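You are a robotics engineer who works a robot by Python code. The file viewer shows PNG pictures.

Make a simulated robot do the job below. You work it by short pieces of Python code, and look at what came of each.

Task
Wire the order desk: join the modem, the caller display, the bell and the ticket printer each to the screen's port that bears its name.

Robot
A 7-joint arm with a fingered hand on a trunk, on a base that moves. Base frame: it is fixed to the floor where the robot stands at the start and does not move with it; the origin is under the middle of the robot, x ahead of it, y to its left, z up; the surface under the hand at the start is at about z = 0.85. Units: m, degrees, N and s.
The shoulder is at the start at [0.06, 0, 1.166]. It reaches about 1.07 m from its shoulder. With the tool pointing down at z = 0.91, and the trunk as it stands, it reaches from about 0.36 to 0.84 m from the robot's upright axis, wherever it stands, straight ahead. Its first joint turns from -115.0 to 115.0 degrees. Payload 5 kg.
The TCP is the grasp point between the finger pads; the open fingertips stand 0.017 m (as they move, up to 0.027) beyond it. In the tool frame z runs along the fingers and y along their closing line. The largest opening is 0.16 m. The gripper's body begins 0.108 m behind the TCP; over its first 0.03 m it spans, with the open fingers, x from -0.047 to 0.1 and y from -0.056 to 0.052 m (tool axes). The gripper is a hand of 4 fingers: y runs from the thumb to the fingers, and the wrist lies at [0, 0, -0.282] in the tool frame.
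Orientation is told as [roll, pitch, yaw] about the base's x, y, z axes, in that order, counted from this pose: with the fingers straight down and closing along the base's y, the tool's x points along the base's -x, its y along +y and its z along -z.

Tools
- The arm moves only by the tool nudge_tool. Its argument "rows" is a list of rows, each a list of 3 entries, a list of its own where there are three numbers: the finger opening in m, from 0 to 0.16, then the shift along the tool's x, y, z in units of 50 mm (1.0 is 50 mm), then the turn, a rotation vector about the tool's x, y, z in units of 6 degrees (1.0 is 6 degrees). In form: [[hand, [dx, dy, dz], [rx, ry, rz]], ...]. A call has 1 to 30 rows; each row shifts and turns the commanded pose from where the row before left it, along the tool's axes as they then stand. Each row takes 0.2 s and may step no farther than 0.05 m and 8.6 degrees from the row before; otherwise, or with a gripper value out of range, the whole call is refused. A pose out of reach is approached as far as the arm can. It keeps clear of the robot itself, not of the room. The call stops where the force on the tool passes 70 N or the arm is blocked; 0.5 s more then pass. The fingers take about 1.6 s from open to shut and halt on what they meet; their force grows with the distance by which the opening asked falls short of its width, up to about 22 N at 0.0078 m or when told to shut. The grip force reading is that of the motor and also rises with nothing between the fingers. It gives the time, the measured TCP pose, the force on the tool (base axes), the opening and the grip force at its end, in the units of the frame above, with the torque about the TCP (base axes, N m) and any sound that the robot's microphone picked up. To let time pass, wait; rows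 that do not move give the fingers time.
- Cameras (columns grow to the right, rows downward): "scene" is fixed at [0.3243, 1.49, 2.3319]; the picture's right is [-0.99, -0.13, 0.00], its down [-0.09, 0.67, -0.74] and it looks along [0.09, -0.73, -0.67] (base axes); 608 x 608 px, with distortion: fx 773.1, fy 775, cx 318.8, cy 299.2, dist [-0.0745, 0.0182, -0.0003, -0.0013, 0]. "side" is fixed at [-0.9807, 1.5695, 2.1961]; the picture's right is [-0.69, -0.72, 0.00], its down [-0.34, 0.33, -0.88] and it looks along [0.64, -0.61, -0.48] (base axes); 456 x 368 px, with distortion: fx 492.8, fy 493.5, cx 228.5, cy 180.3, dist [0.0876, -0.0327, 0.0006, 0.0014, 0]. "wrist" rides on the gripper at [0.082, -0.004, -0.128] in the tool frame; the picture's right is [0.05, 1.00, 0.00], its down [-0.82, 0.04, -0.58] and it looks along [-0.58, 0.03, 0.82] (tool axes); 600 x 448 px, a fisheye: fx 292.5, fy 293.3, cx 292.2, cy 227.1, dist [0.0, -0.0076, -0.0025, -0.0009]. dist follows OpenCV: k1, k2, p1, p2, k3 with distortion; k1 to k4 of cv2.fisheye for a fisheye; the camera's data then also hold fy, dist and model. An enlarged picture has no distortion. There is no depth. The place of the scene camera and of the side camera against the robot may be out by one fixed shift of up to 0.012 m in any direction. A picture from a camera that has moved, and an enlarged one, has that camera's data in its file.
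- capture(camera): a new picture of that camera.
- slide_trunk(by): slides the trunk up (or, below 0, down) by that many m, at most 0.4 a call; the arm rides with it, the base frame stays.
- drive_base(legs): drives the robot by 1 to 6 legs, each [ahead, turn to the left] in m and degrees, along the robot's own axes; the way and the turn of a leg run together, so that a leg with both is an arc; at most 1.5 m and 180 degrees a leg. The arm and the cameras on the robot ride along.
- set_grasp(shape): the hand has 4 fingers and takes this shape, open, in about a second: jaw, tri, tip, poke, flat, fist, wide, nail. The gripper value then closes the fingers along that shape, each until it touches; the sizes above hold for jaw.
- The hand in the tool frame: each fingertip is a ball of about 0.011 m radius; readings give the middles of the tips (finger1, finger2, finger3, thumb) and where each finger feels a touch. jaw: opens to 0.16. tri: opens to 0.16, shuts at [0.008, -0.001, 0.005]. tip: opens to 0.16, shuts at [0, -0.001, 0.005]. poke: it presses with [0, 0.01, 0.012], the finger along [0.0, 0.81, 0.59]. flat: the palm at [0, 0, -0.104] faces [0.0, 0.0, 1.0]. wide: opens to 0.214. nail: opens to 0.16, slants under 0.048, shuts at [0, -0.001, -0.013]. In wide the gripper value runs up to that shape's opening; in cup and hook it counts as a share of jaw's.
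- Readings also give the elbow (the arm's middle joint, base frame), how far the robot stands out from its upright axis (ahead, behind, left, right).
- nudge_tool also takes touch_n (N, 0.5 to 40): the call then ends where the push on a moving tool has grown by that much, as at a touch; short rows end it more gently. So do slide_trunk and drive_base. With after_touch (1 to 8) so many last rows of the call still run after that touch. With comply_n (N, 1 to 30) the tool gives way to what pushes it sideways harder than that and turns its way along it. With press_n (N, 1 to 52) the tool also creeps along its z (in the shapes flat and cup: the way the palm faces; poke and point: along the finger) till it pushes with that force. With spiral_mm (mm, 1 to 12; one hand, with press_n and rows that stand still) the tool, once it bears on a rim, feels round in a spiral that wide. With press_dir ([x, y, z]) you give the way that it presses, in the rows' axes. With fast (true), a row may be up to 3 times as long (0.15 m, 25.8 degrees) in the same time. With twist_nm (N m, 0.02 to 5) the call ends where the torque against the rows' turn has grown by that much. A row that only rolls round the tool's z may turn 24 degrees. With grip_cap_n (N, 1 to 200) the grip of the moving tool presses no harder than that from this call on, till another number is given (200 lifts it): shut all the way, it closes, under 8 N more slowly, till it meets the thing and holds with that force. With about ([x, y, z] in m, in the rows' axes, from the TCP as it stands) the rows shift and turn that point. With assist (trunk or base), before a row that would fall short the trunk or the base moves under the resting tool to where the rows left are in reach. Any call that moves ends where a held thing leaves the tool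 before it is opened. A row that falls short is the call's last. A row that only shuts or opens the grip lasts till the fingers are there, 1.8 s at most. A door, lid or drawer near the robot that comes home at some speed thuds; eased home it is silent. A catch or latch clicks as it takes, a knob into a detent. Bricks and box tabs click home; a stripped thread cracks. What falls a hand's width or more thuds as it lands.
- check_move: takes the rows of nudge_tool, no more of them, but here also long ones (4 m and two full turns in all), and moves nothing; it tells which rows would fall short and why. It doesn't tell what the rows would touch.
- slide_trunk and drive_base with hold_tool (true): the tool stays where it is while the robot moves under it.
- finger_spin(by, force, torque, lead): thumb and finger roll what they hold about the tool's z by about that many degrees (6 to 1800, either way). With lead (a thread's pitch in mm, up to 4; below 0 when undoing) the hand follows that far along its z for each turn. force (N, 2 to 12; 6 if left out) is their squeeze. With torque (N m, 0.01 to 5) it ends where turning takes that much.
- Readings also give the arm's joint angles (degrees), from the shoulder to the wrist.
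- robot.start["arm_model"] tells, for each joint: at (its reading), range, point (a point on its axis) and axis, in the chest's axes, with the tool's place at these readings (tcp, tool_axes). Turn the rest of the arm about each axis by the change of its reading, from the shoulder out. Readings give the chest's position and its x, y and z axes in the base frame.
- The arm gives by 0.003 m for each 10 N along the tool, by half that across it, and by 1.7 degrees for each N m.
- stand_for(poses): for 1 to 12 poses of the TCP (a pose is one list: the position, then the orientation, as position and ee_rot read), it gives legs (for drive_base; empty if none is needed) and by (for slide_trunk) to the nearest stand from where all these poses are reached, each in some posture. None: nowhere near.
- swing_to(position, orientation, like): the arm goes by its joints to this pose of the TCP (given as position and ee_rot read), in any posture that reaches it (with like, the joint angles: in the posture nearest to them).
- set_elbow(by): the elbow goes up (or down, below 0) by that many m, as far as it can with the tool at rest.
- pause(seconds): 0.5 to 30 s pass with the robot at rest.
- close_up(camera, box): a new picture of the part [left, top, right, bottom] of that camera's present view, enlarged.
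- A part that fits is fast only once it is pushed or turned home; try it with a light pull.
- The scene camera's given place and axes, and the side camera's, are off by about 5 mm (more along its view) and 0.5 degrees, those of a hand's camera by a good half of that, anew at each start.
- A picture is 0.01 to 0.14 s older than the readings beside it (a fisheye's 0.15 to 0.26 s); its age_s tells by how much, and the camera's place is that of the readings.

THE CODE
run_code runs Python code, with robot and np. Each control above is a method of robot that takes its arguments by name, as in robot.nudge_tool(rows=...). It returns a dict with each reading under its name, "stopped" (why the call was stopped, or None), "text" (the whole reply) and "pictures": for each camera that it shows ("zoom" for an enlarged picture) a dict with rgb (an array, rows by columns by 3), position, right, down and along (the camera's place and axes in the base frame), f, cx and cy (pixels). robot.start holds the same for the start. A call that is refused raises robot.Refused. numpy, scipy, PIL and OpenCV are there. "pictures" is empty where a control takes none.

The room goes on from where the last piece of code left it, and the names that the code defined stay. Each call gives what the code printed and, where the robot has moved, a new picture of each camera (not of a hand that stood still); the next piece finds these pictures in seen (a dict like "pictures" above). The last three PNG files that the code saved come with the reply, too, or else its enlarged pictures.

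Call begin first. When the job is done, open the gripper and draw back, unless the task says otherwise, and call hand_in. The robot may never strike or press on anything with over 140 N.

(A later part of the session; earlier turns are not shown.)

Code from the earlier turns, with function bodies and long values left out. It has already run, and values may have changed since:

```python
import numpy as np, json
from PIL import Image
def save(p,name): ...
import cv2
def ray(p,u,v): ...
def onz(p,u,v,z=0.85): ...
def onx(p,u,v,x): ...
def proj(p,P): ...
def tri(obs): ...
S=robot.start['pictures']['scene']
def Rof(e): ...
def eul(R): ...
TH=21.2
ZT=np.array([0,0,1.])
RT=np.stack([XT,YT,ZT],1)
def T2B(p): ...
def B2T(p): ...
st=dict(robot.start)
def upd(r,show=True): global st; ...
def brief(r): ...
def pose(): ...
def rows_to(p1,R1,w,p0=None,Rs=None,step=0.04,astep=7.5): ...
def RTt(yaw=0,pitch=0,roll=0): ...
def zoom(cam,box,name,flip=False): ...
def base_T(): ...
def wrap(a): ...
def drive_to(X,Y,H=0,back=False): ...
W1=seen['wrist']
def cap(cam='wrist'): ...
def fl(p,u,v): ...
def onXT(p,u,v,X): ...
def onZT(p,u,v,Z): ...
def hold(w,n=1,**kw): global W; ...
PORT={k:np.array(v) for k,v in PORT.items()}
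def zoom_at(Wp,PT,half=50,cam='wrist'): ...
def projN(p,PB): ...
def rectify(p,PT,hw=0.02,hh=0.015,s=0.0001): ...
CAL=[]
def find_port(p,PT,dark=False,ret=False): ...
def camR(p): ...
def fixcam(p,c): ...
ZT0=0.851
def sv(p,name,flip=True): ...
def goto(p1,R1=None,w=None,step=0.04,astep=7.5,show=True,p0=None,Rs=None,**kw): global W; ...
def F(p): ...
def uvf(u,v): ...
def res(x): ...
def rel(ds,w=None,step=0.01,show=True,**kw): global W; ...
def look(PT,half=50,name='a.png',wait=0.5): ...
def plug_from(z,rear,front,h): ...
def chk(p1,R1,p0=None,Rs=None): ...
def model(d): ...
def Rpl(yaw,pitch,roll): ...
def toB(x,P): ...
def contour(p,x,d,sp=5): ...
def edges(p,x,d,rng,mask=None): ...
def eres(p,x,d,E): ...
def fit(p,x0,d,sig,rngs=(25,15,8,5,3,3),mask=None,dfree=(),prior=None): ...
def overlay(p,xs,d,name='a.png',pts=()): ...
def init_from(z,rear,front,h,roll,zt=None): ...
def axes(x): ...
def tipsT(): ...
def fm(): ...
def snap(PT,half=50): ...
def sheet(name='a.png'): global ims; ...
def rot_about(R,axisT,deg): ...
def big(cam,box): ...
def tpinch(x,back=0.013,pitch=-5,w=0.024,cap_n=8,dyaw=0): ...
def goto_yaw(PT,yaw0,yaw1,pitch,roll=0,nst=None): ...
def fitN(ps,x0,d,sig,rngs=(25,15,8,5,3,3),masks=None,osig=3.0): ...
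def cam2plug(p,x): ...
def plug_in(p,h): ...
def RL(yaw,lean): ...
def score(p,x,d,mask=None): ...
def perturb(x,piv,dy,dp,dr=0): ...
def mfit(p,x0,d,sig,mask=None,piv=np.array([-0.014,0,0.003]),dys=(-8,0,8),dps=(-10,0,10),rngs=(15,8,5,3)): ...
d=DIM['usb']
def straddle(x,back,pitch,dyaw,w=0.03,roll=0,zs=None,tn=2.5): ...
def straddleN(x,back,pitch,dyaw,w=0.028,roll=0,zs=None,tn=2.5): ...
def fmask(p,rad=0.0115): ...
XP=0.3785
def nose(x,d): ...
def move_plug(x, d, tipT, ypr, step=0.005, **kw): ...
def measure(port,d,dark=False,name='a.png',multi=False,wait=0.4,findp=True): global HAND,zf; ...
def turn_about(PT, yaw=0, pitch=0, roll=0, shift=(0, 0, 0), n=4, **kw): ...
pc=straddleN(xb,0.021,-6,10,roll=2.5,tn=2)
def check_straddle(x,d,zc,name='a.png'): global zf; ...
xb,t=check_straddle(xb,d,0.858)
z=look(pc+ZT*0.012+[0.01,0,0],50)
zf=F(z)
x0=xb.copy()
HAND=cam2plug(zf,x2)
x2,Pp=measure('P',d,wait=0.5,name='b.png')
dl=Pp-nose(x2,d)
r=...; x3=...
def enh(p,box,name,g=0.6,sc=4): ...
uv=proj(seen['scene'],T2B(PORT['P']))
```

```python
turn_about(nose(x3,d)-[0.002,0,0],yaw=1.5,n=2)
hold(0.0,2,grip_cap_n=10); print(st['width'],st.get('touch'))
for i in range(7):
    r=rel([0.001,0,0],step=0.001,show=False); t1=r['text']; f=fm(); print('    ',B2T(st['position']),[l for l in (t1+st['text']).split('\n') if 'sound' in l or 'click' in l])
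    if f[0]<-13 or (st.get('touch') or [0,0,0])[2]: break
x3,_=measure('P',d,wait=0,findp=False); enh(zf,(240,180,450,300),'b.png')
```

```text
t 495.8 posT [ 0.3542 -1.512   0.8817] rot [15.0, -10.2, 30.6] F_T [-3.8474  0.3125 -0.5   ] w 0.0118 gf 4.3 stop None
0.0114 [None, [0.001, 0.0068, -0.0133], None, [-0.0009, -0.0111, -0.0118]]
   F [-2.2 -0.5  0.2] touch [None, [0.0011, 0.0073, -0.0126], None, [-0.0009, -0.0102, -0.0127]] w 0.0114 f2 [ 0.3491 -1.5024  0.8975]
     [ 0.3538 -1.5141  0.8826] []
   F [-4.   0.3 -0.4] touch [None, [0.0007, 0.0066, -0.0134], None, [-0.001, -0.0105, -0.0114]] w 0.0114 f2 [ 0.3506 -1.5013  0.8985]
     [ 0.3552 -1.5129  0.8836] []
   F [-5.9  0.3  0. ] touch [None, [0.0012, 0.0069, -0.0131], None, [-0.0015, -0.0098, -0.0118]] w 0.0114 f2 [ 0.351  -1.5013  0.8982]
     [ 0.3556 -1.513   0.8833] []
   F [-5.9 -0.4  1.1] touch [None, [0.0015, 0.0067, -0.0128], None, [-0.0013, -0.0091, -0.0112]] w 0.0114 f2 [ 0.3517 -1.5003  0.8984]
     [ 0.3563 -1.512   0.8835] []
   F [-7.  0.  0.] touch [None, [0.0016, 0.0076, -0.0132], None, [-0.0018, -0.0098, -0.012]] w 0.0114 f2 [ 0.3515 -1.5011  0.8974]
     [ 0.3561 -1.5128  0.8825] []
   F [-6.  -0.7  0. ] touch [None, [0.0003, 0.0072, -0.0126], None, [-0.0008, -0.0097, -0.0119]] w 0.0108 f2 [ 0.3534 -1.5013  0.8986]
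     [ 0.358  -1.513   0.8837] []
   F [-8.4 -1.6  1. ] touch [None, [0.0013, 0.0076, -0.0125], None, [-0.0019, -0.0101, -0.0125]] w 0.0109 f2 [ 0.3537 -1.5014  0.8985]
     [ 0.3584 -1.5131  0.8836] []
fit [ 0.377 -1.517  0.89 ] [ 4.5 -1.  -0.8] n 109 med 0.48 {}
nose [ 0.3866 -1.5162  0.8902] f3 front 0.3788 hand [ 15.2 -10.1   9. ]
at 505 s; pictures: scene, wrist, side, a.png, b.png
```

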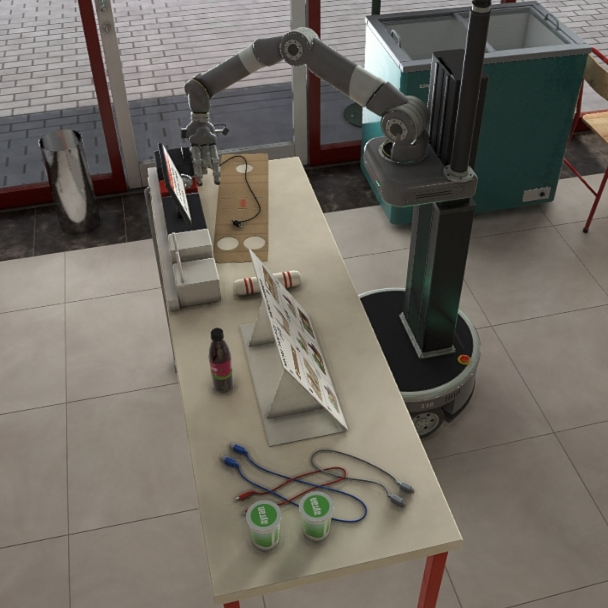

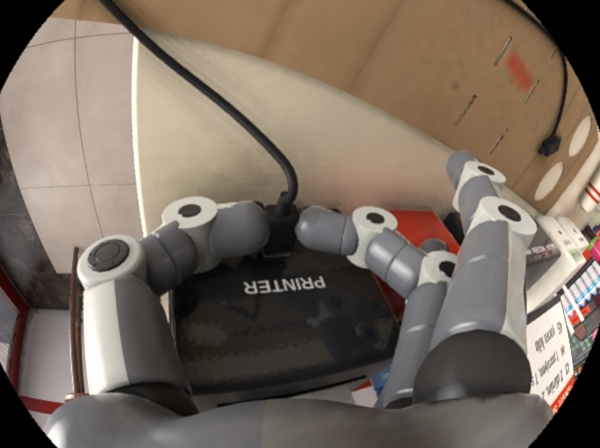

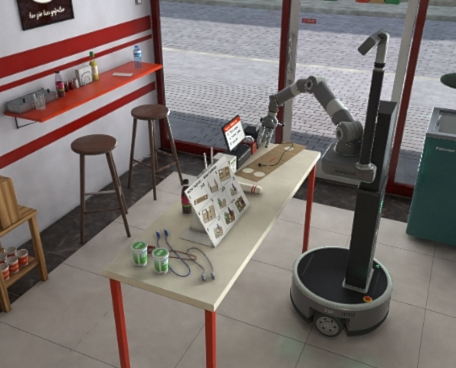

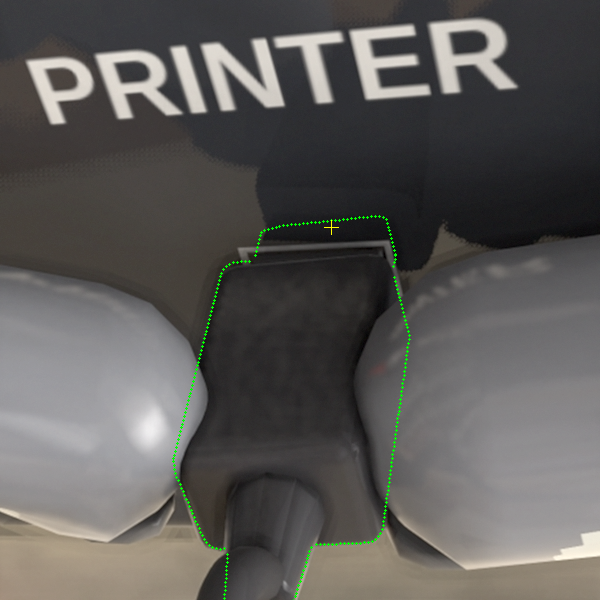

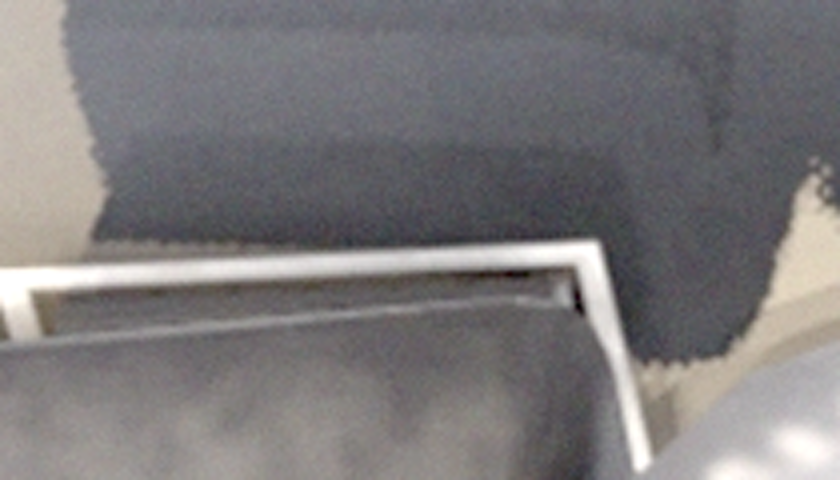

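```python
rel([-0.003,0,0],step=0.001); fm()
hold(0.018,1); hold(0.028,2)
rel([[-0.006,0,0.02],[-0.03,0,0.04]])
goto(T2B([0.30,-1.515,0.96]),RTt(3,-38),step=0.02)
upd(robot.set_grasp(shape='tip'),False); W=0.16
hold(0.03,3)
goto(T2B([0.345,-1.515,0.915]),RTt(3,-38),step=0.01)
z=look(PORT['P']+[-0.012,0,0],50); zf=F(z)
x,_=fit(zf,[0.375,-1.516,0.889,0,0,0],d,[.004,.004,.004,8,8,5],rngs=(25,12,8,5,3),mask=fmask(zf)); overlay(zf,[x],d,'a.png',pts=[PORT['P']]); xb=x
```

```text
t 505.7 posT [ 0.358  -1.513   0.8835] rot [15.2, -10.1, 30.2] F_T [-4.7837 -0.7188  0.4   ] w 0.0108 gf 10.2 stop None
   F [-4.7  0.7  0.2] touch [None, [0.0006, 0.0067, -0.0132], None, [-0.0005, -0.0098, -0.012]] w 0.0108 f2 [ 0.3533 -1.5023  0.8987]
t 511.3 posT [ 0.3222 -1.5125  0.9418] rot [15.1, -10.1, 30.3] F_T [-0.9323  0.3616 -0.4   ] w 0.0279 gf 0.1 stop None
t 512.7 posT [ 0.2999 -1.5141  0.9619] rot [0.0, -38.1, 24.5] F_T [0.0723 0.1865 0.    ] w 0.0279 gf 0.0 stop None
t 518.8 posT [ 0.3445 -1.5169  0.9147] rot [0.2, -38.0, 23.9] F_T [ 0.1921 -0.6108 -0.2   ] w 0.0302 gf 0.0 stop None
fit [ 0.378  -1.5174  0.8895] [ 3.2 -1.9  0.9] n 107 med 0.49 {}
at 519 s; pictures: scene, wrist, side, a.png
```

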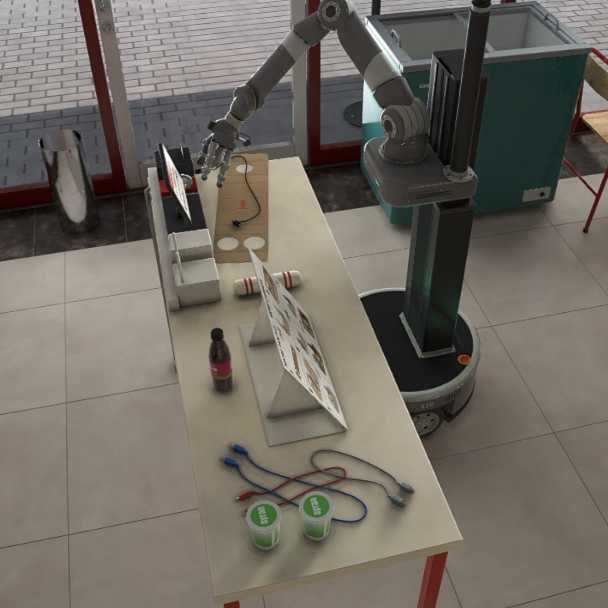

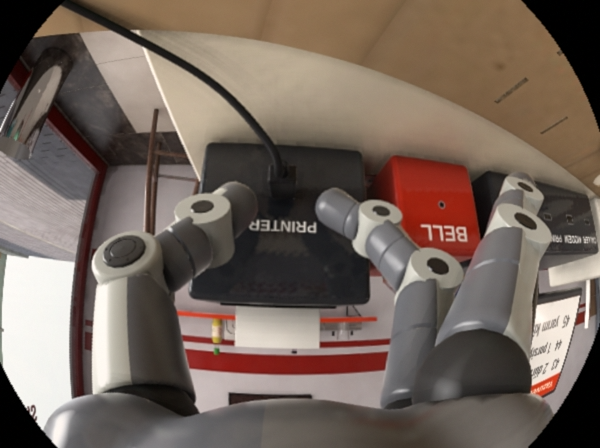

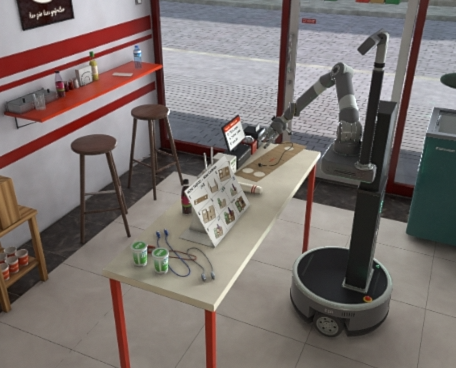

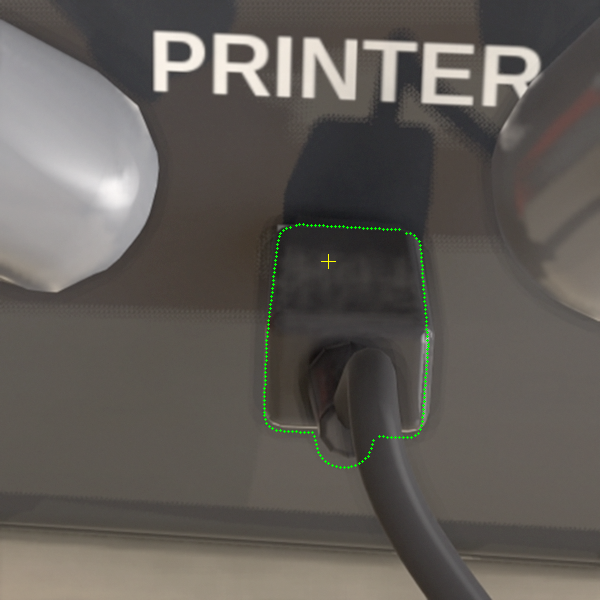

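```python
def extra(r): return [l for l in r['text'].split('\n') if any(k in l.lower() for k in ('sound','click','thud','heard','microphone','crack'))]
def push_home(x,d,w=0.006,fmax=18,dyaw=3,pitch=-38,wopen=0.024):
    ax=Rpl(*x[3:])[:,0]; pc=x[:3]-ax*(d['L']+0.0135)
    Rg=RTt(dyaw,pitch); tc=T2B(pc)-Rg@np.array([0,-0.0005,0.005])
    goto(tc+ZT*0.02,Rg,w=wopen,step=0.01,show=False); hold(wopen,1)
    goto(tc,Rg,step=0.004,touch_n=3)
    hold(w,2,grip_cap_n=200); print(st['width'],st.get('touch'))
    r=rel([0.012,0,0],step=0.001,touch_n=2.5); print(r.get('touch'),extra(r))
    for i in range(16):
        r=rel([0.001,0,0],step=0.001,show=False); e=extra(r); r=upd(robot.pause(seconds=0.5),False); e+=extra(r); f=RT.T@np.array(r['contact_force'])
        print('   X',round(B2T(st['position'])[0],4),np.round(f,1),'w',r['width'],[t is not None for t in (r.get('touch') or [])],e)
        if f[0]<-fmax: break
push_home(xb,d)
z=look(PORT['P']+[-0.012,0,0],50)
```

```text
t 522.0 posT [ 0.336  -1.5211  0.8919] rot [0.1, -38.0, 23.9] F_T [ 1.1759 -0.5633  0.2   ] w 0.0226 gf 0.0 stop None
0.0068 [None, [-0.0036, 0.003, 0.0047], None, [-0.0018, -0.0039, 0.003]]
t 524.5 posT [ 0.3355 -1.5212  0.892 ] rot [0.3, -38.1, 24.0] F_T [-0.8657  1.0866 -0.1   ] w 0.0053 gf 1.9 stop stopped in row 3: the force on the tool changed by as much as was asked; the commanded pose now lies on the row's line, as far along as the tool got
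[None, [-0.0044, 0.0054, 0.0065], None, [-0.0019, -0.0028, 0.0028]] []
   X 0.3353 [-1.5 -0.1 -0.4] w 0.0057 [False, True, False, False] []
   X 0.3357 [-3.3 -0.1  0.3] w 0.005 [False, True, False, True] []
   X 0.336 [-4.4 -0.1 -0.4] w 0.005 [False, True, False, True] []
   X 0.3375 [-5.7  0.1  0.2] w 0.0051 [False, True, False, True] []
   X 0.3384 [-6.7  0.6  0.4] w 0.0051 [False, True, False, True] []
   X 0.3373 [-8.   0.6  0.3] w 0.0054 [False, True, False, True] []
   X 0.3376 [-10.5  -0.4   0.7] w 0.0055 [False, True, False, True] []
   X 0.3381 [-10.5   1.6   0.4] w 0.0054 [False, True, False, True] []
   X 0.3383 [-12.2   0.8  -0.2] w 0.0055 [False, True, False, True] []
   X 0.3417 [-8.   1.4  0.6] w 0.0056 [False, True, False, True] ['heard: snap']
   X 0.3421 [-10.5   1.5  -0.5] w 0.0057 [False, True, False, True] []
   X 0.3424 [-12.5   2.   -0.8] w 0.0057 [False, True, False, True] []
   X 0.3426 [-12.3   2.5  -0.3] w 0.0057 [False, True, False, True] []
   X 0.3442 [-14.4   2.9  -0.7] w 0.0061 [False, True, False, True] []
   X 0.3443 [-15.    1.9   0.3] w 0.0061 [False, True, False, True] []
   X 0.3444 [-16.4   2.9   1.3] w 0.006 [False, True, False, True] []
at 541 s; pictures: scene, wrist, side, a.png
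```

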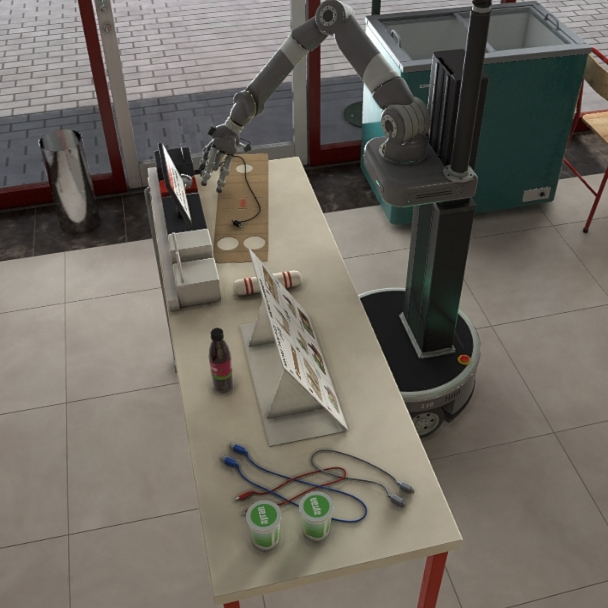

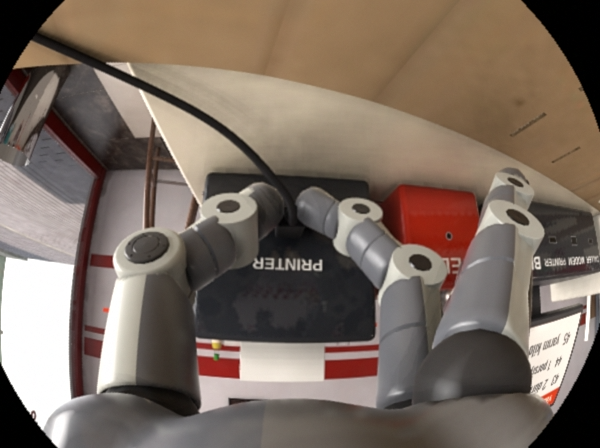

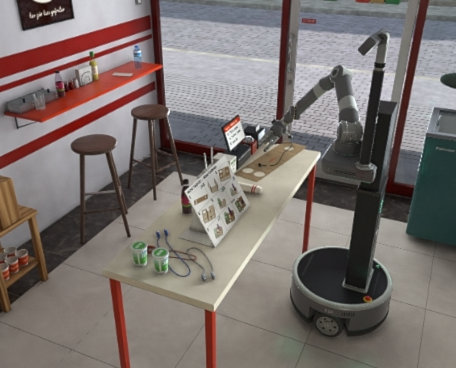

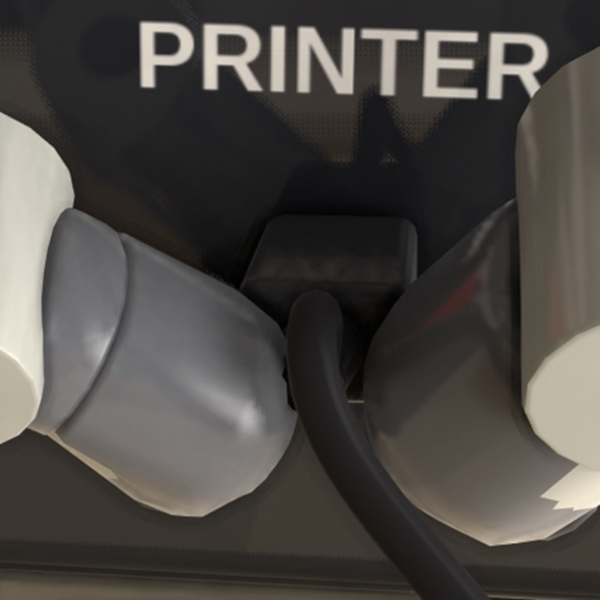

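```python
def retreat():
    rel([-0.011,0,0],step=0.002); fm(); hold(0.024,2); rel([-0.01,0,0.035],step=0.01)
retreat()
goto(T2B([0.325,-1.50,0.93]),RTt(0,-5),w=0.08,step=0.01)
z=look(PORT['P']+[-0.012,0,0],50); enh(z,(150,150,450,450),'b.png',sc=2)
goto(T2B([0.28,-1.40,0.96]),RTt(0,-5),step=0.02)
goto(T2B([0.30,-1.20,0.935]),RTt(0,-8),w=0.10,step=0.02)
z=look([0.285,-1.185,0.86],55); zA=z
```

```text
t 542.7 posT [ 0.3423 -1.52    0.8914] rot [0.3, -38.0, 24.0] F_T [0.0819 1.0408 0.    ] w 0.0042 gf 0.1 stop None
   F [0.3 0.8 0.7] touch [None, [-0.0039, 0.0072, 0.0086], None, None] w 0.0061 f2 [ 0.3455 -1.5048  0.8857]
t 545.7 posT [ 0.3325 -1.5216  0.9285] rot [0.0, -38.1, 23.9] F_T [ 0.3311  0.3006 -0.3   ] w 0.0242 gf 0.0 stop None
t 547.2 posT [ 0.3249 -1.4993  0.9291] rot [0.3, -5.0, 21.3] F_T [ 0.2074 -0.295   0.5   ] w 0.0787 gf 0.0 stop None
t 549.3 posT [ 0.2787 -1.3994  0.9603] rot [-0.2, -4.6, 21.4] F_T [ 0.078 -0.352  0.1  ] w 0.0789 gf 0.1 stop None
t 551.9 posT [ 0.3017 -1.2018  0.9367] rot [0.0, -8.1, 20.8] F_T [-0.0362 -0.0932 -0.4   ] w 0.0981 gf 0.1 stop None
at 552 s; pictures: scene, wrist, side, b.png, a.png
```

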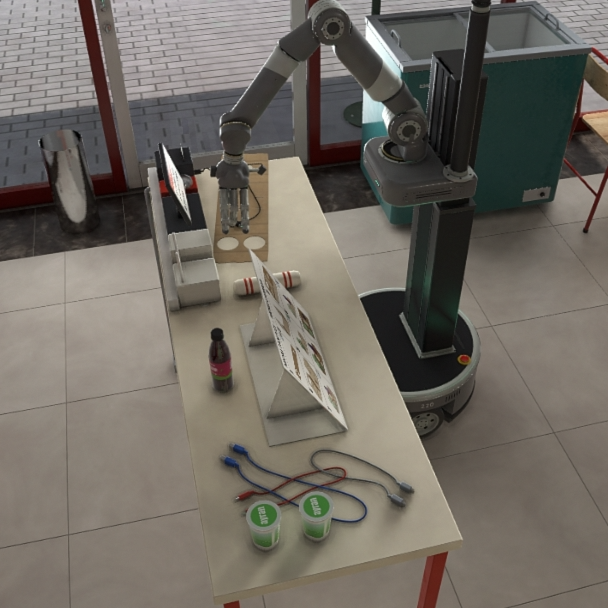

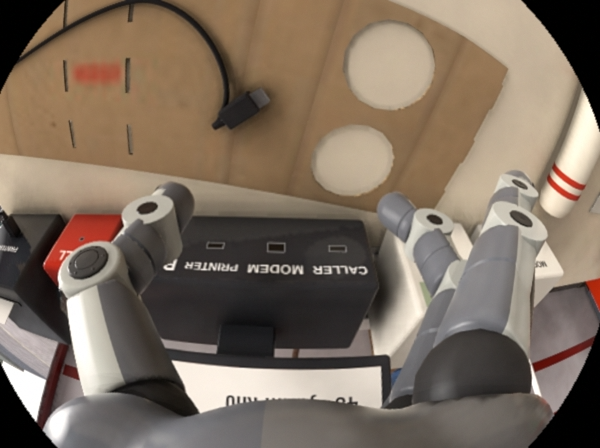

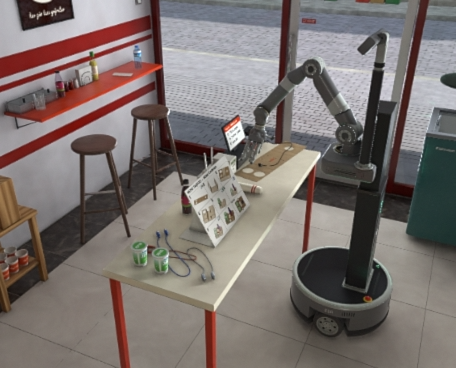

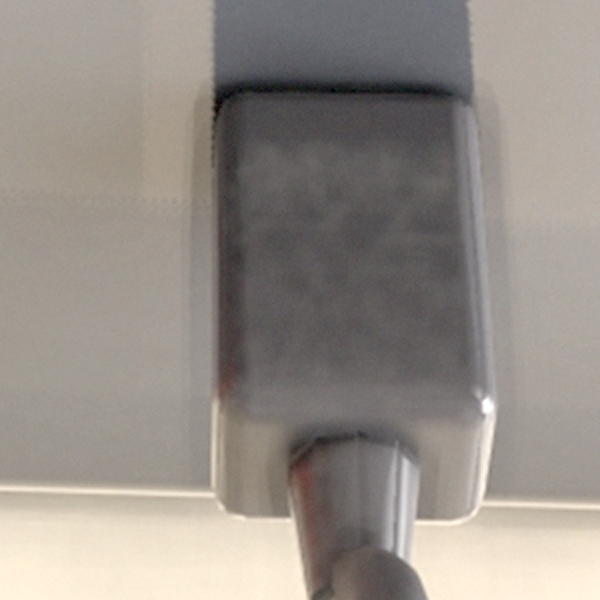

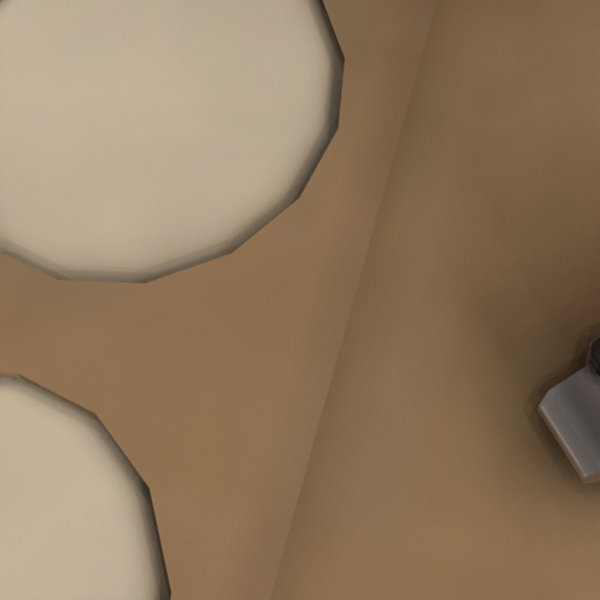

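```python
zA=F(look([0.285,-1.237,0.86],50,'a.png',wait=0))
goto(T2B([0.25,-1.27,0.935]),RTt(50,-10),step=0.02); print(st['joint angles'])
zB_=F(look([0.285,-1.237,0.86],50,'b.png'))
```

```text
t 554.2 posT [ 0.2522 -1.2687  0.9362] rot [0.0, -10.1, 71.5] F_T [ 0.43  -0.274 -0.2  ] w 0.0981 gf 0.1 stop None
[39.7, 31.4, 28.4, 115.9, -19.5, 37.0, -156.5]
at 555 s; pictures: scene, wrist, side, a.png, b.png
```

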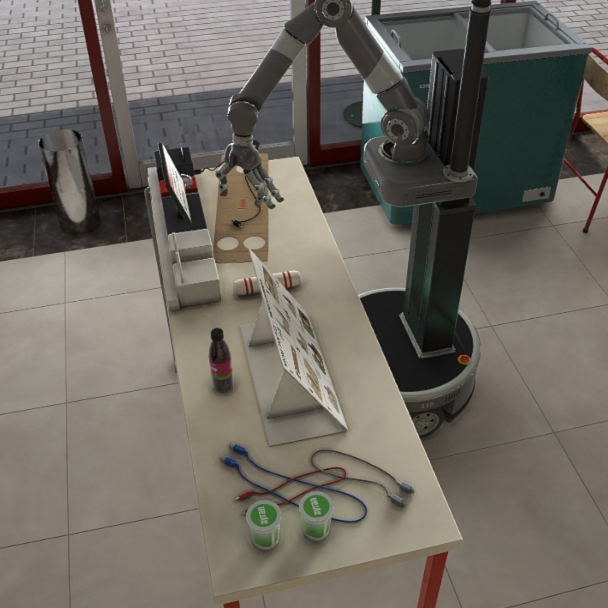

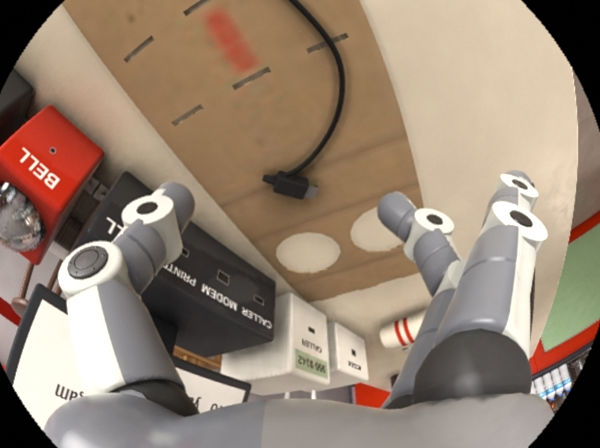

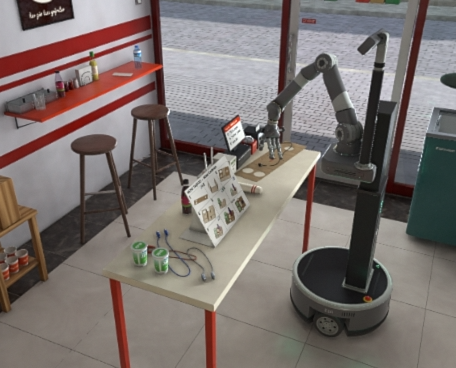

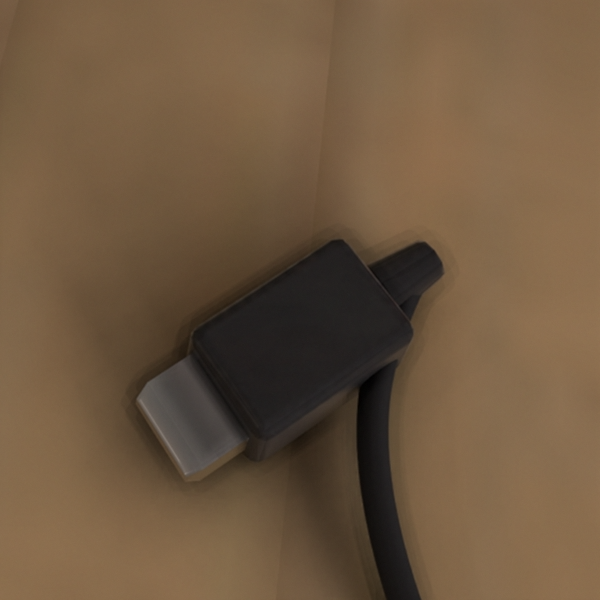

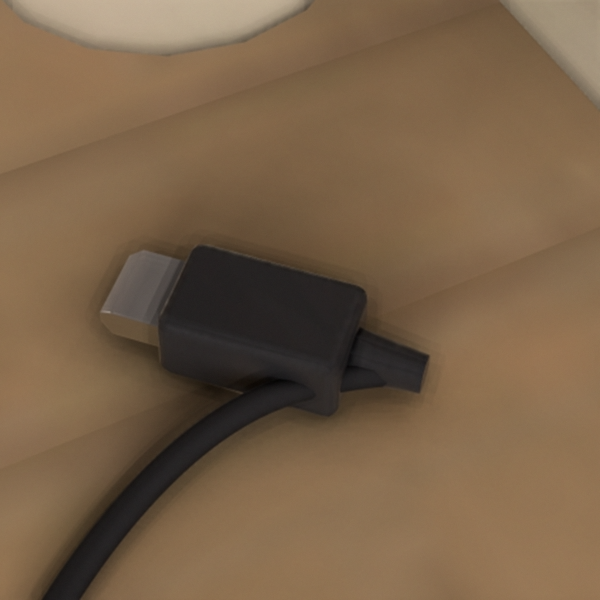

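```python
def line_xz(obs):
    A=[];b=[]
    for p,u,v in obs:
        o,r=ray(p,u,v); o=B2T(o); r=RT.T@r; nn=np.array([r[2],-r[0]]); A.append(nn); b.append(nn@o[[0,2]])
    return np.linalg.lstsq(np.array(A),np.array(b),rcond=None)[0]
print('screen lower edge',line_xz([(F(W1),300,297),(F(CAL[7]['W']),285,372)]))
print('screen top edge',line_xz([(F(W_tip),295,383),(S,162,146)]))
ZC=ZT0+0.003
x=init_from(zA,(378,283),(226,385),0.0115,0,zt=ZC)
x,qs=fitN([zA,zB_],x,d,[.01,.01,.01,20,10,10]); overlay(qs[0],[x],d,'a.png'); overlay(qs[1],[x],d,'b.png'); xb=x
J=x[:3]-Rpl(*x[3:])[:,0]*(d['L']+d['Lr']); print('joint',J)
```

```text
screen lower edge [0.4028 0.9677]
screen top edge [0.4777 1.1119]
fitN [ 0.2704 -1.2251  0.8575] [123.7   0.9   0.9] off [-6.   3.3  6.2  1. ] [171, 160]
joint [ 0.2901 -1.2547  0.858 ]
at 555 s; pictures: a.png, b.png
```

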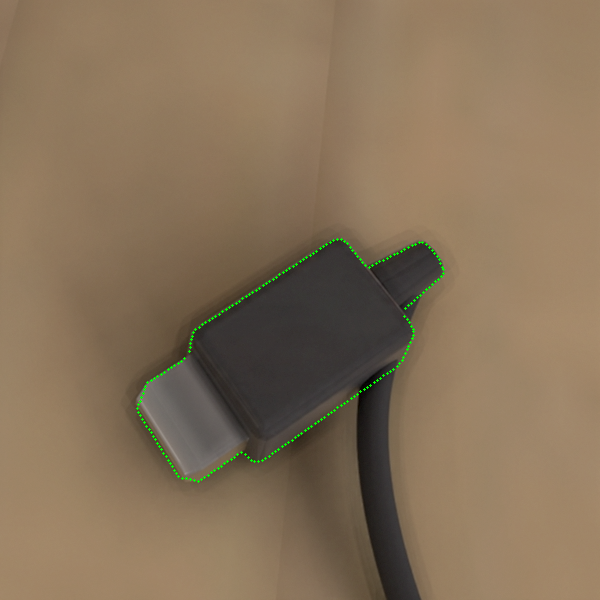

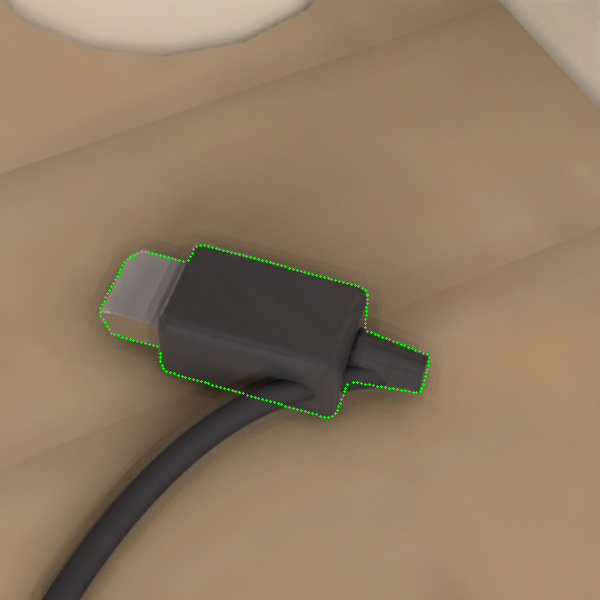

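```python
def pol(J,r,az): return np.array([J[0]+r*np.cos(np.radians(az)),J[1]+r*np.sin(np.radians(az)),0])
F2=np.array([0,0.0505,0])
p0=pol(J,0.046,151)-F2
goto(T2B(p0+ZT*0.90),RTt(0,0),w=0.08,step=0.02); hold(0.08,1)
r=goto(T2B(p0+ZT*0.874),RTt(0,0),step=0.003,touch_n=2.5); print(r.get('touch'))
snap(J,80)
path=[pol(J,0.046,151),pol(J,0.044,138),pol(J,0.041,122),pol(J,0.038,105),pol(J,0.037,90)]
rel(np.diff(path,axis=0),step=0.004); robot.pause(seconds=.5); snap(J,80)
path=[pol(J,0.037,az) for az in (90,78,66,54,42)]
rel(np.diff(path,axis=0),step=0.004); robot.pause(seconds=.5); snap(J,80)
sheet('b.png')
rel([0,0.004,0.03]); goto(T2B([0.30,-1.25,0.905]),RTt(10,-5),step=0.02)
z=look([0.31,-1.25,0.86],55)
```

```text
t 556.5 posT [ 0.2498 -1.2821  0.8992] rot [0.2, -0.1, 21.2] F_T [-0.8029  0.4187  0.3   ] w 0.0794 gf 0.1 stop None
t 559.1 posT [ 0.2492 -1.2865  0.8731] rot [0.3, 0.0, 21.3] F_T [-0.0989  0.5746 -0.5   ] w 0.0794 gf 0.0 stop None
None
t 562.4 posT [ 0.288 -1.271  0.872] rot [0.2, 0.0, 21.3] F_T [-0.4605 -0.3577  0.    ] w 0.0796 gf 0.1 stop None
t 564.9 posT [ 0.3166 -1.2824  0.8735] rot [0.3, 0.0, 21.3] F_T [-1.1035  0.7498  0.4   ] w 0.0799 gf 0.0 stop None
t 566.6 posT [ 0.3163 -1.2769  0.9037] rot [0.2, -0.1, 21.3] F_T [0.274 0.43  0.   ] w 0.0799 gf 0.0 stop None
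t 567.4 posT [ 0.3003 -1.252   0.9043] rot [-0.4, -4.9, 31.2] F_T [-0.3368  0.2379 -0.3   ] w 0.0799 gf 0.0 stop None
at 568 s; pictures: scene, wrist, side, b.png, a.png
```

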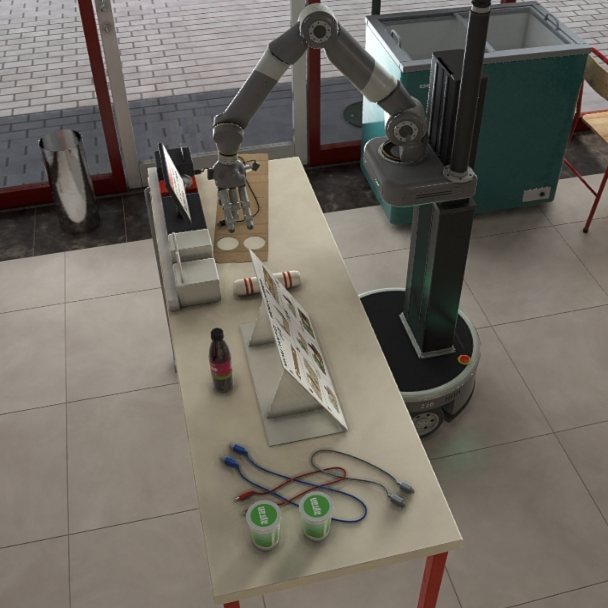

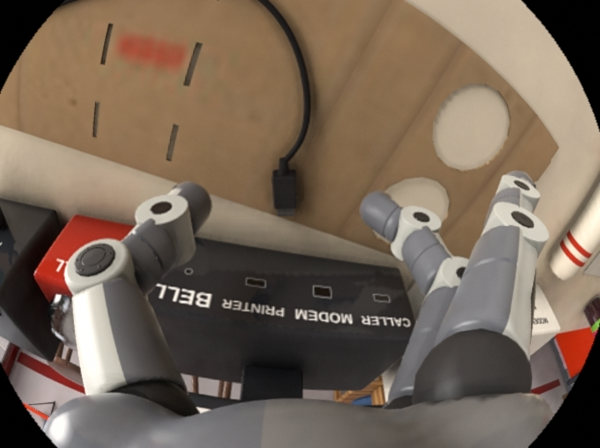

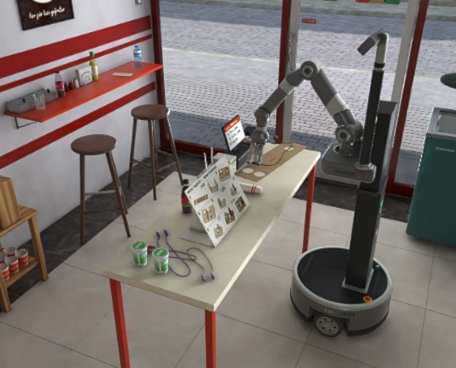

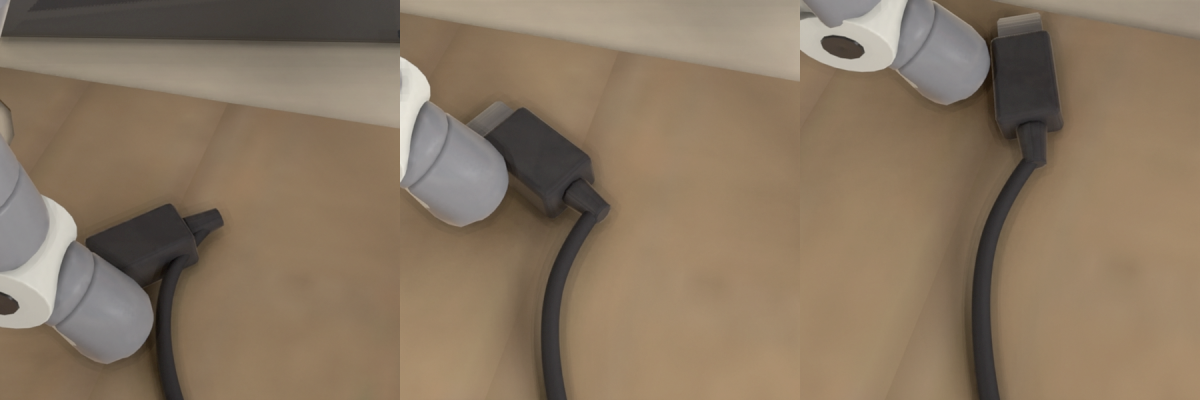

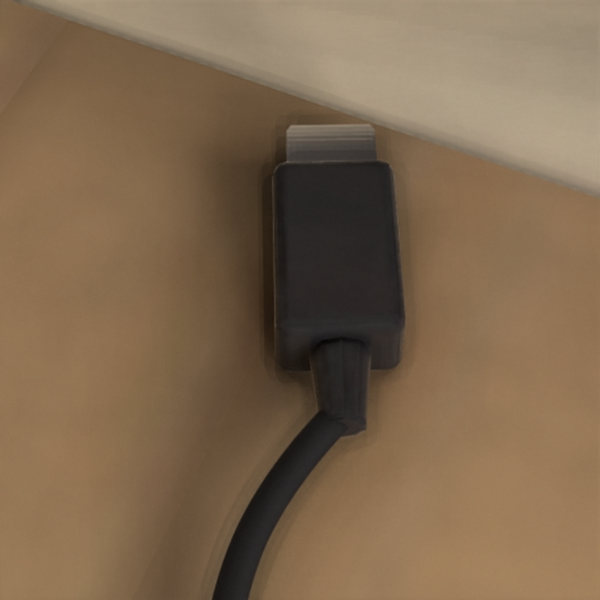

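```python
zf=F(z); x=init_from(zf,(341,325),(333,164),0.0115,0,zt=ZC)
x,_=fit(zf,x,d,[.01,.01,.001,20,3,3],rngs=(12,8,5,3)); xb=x
upd(robot.set_grasp(shape='nail'),False); W=0.16; hold(0.028,3)
pc=straddleN(xb,0.0205,-7,10,roll=1.5,tn=2,zs=ZC)
print(tipsT())
xb,t=check_straddle(xb,d,tipsT()[3][2]-0.0058)
```

```text
fit [ 0.3284 -1.2475  0.859 ] [14.1  2.6 -0.5] n 154 med 0.49 {}
t 577.6 posT [ 0.3074 -1.2499  0.8512] rot [1.6, -6.8, 45.1] F_T [-0.3577  0.4605  2.1   ] w 0.0278 gf 0.1 stop stopped in row 14: the force on the tool changed by as much as was asked; the commanded pose now lies on the row's line, as far along as the tool got
[None, None, None, [0.0076, -0.0178, -0.0021]]
[[ 0.229  -1.1521  0.8643]
 [ 0.2968 -1.229   0.8634]
 [ 0.2817 -1.125   0.8721]
 [ 0.3173 -1.2748  0.8645]]
fit [ 0.3286 -1.2478  0.8588] [14.6  1.8 -0.6] n 210 med 0.43 {}
tips in plug yaw frame [-0.0261  0.0262  0.0047] [-0.0178 -0.0232  0.0058] mid [-0.0219  0.0015  0.0052]
at 578 s; pictures: scene, wrist, side, a.png
```

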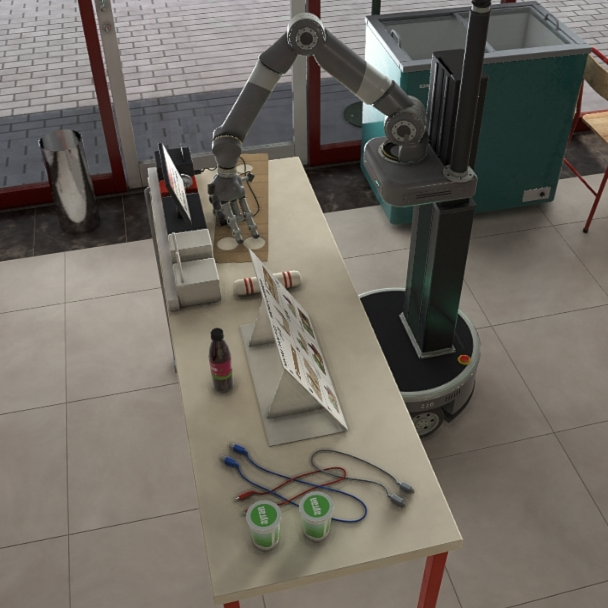

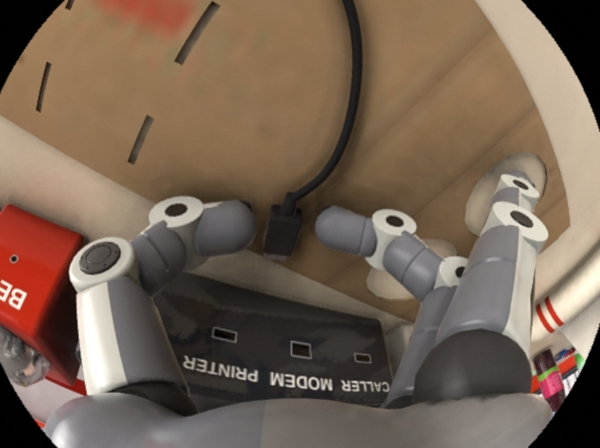

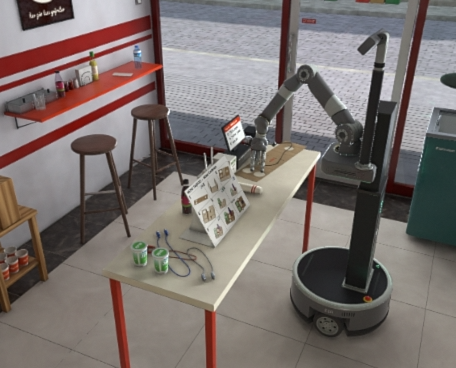

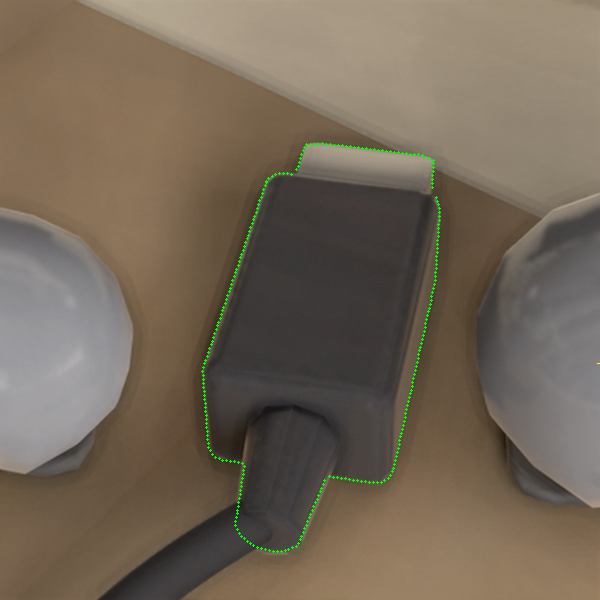

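```python
def grab(xb,t,d,back=0.0205,lift=0.012,c1=2.5,c2=4.5):
    global HAND,zf
    a,n=axes(xb); mid=(t[1]+t[3])/2
    rel([ZT*0.0007,a*(-back-mid[0])+n*(-0.0007-mid[1]),-ZT*0.0017],show=False); fm()
    r=hold(0.0,3,grip_cap_n=c1); brief(r); print(r.get('touch'))
    r=rel([0,0,lift],step=0.006)
    if r['stopped']: return None
    hold(0.0,2,grip_cap_n=c2); print(st.get('touch'),st['width'])
    z=look(xb[:3]-a*0.008+ZT*lift,50); zf=F(z)
    x0=xb.copy(); x0[2]+=lift; x0[5]*=0.7; x0[3]+=2
    x2=mfit(zf,x0,d,[.003,.003,.003,8,8,8],mask=fmask(zf),dys=(-4,3),dps=(-8,0,8),rngs=(25,15,8,5,3),piv=np.array([-back,0,.003]))
    overlay(zf,[x2],d,'a.png',pts=tipsT()); print((tipsT()-x2[:3])@Rpl(*x2[3:]), np.round(eul(pose()[1])-[0,0,TH],1)); HAND=cam2plug(zf,x2)
    return x2
x2=grab(xb,t,d)
```

```text
F [ 0.2 -0.2  1.5] touch [None, None, None, [0.0074, -0.0171, -0.0024]] w 0.0277 f2 [ 0.3001 -1.2315  0.8644]
t 581.4 posT [ 0.3108 -1.2523  0.852 ] rot [1.6, -6.8, 45.1] F_T [-0.4453 -0.0418  1.5   ] w 0.0121 gf 2.3 stop None
[[0.0317, 0.1169, 0.0011], [0.001, 0.0069, -0.0122], None, [0.0014, -0.0097, -0.0097]]
t 582.2 posT [ 0.3099 -1.2529  0.8622] rot [1.6, -6.9, 45.1] F_T [0.2226 0.0209 0.4   ] w 0.012 gf 2.3 stop None
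[None, [0.0014, 0.0056, -0.0116], None, [-0.0013, -0.0097, -0.0127]] 0.0112
  score 111.8 [ 0.3305 -1.2469  0.8676] [20.8  0.6  0.8]
  score 111.2 [ 0.3305 -1.2469  0.8676] [20.8  0.6  0.9]
  score 103.2 [ 0.33   -1.247   0.8672] [21.   3.6  1. ]
[[-0.0569  0.1038 -0.0086]
 [-0.0233  0.0175  0.0061]
 [ 0.003   0.1067  0.0002]
 [-0.0218 -0.0193  0.0081]] [ 1.7 -6.9 23.8]
at 583 s; pictures: scene, wrist, side, a.png
```

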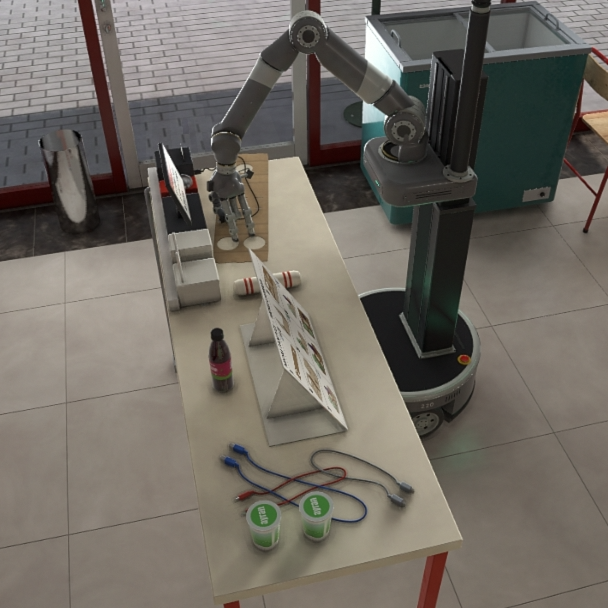

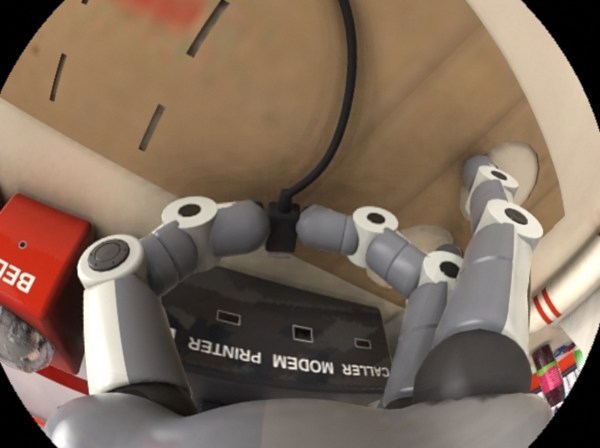

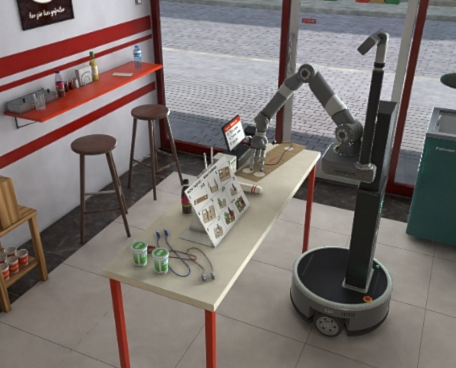

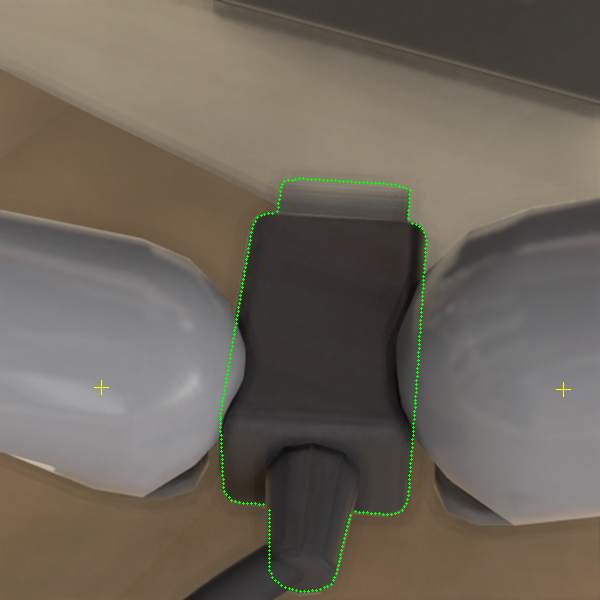

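```python
PORT['sP']=np.array([XP,-1.2585,0.890])
move_plug(x2,d,PORT['sP']+[-0.010,0,0],(7,-1,0),step=0.008)
hold(0.0,2,grip_cap_n=7)
x2,Pp=measure('sP',d,wait=0.5,name='a.png',multi=True)
dl=Pp-nose(x2,d); print('delta',dl,st['joint angles'])
```

```text
t 584.8 posT [ 0.3393 -1.2601  0.8864] rot [0.9, -8.6, 31.4] F_T [ 0.352  0.078 -0.6  ] w 0.0111 gf 4.5 stop None
  score 105.0 [ 0.3571 -1.2585  0.8923] [7.6 0.3 0.2]
  score 103.7 [ 0.3571 -1.2585  0.8923] [7.6 0.3 0.2]
  score 102.8 [ 0.3571 -1.2585  0.8923] [7.6 0.3 0.3]
port [ 0.3785 -1.2573  0.89  ] [ 69. 146.] 89.4
nose [ 0.3666 -1.2573  0.8922] f3 front 0.3608 hand [ 0.7 -8.6 10.2]
delta [ 0.0119 -0.0001 -0.0022] [18.6, 41.1, 11.1, 102.7, -15.8, 33.8, -113.4]
at 586 s; pictures: scene, wrist, side, a.png
```

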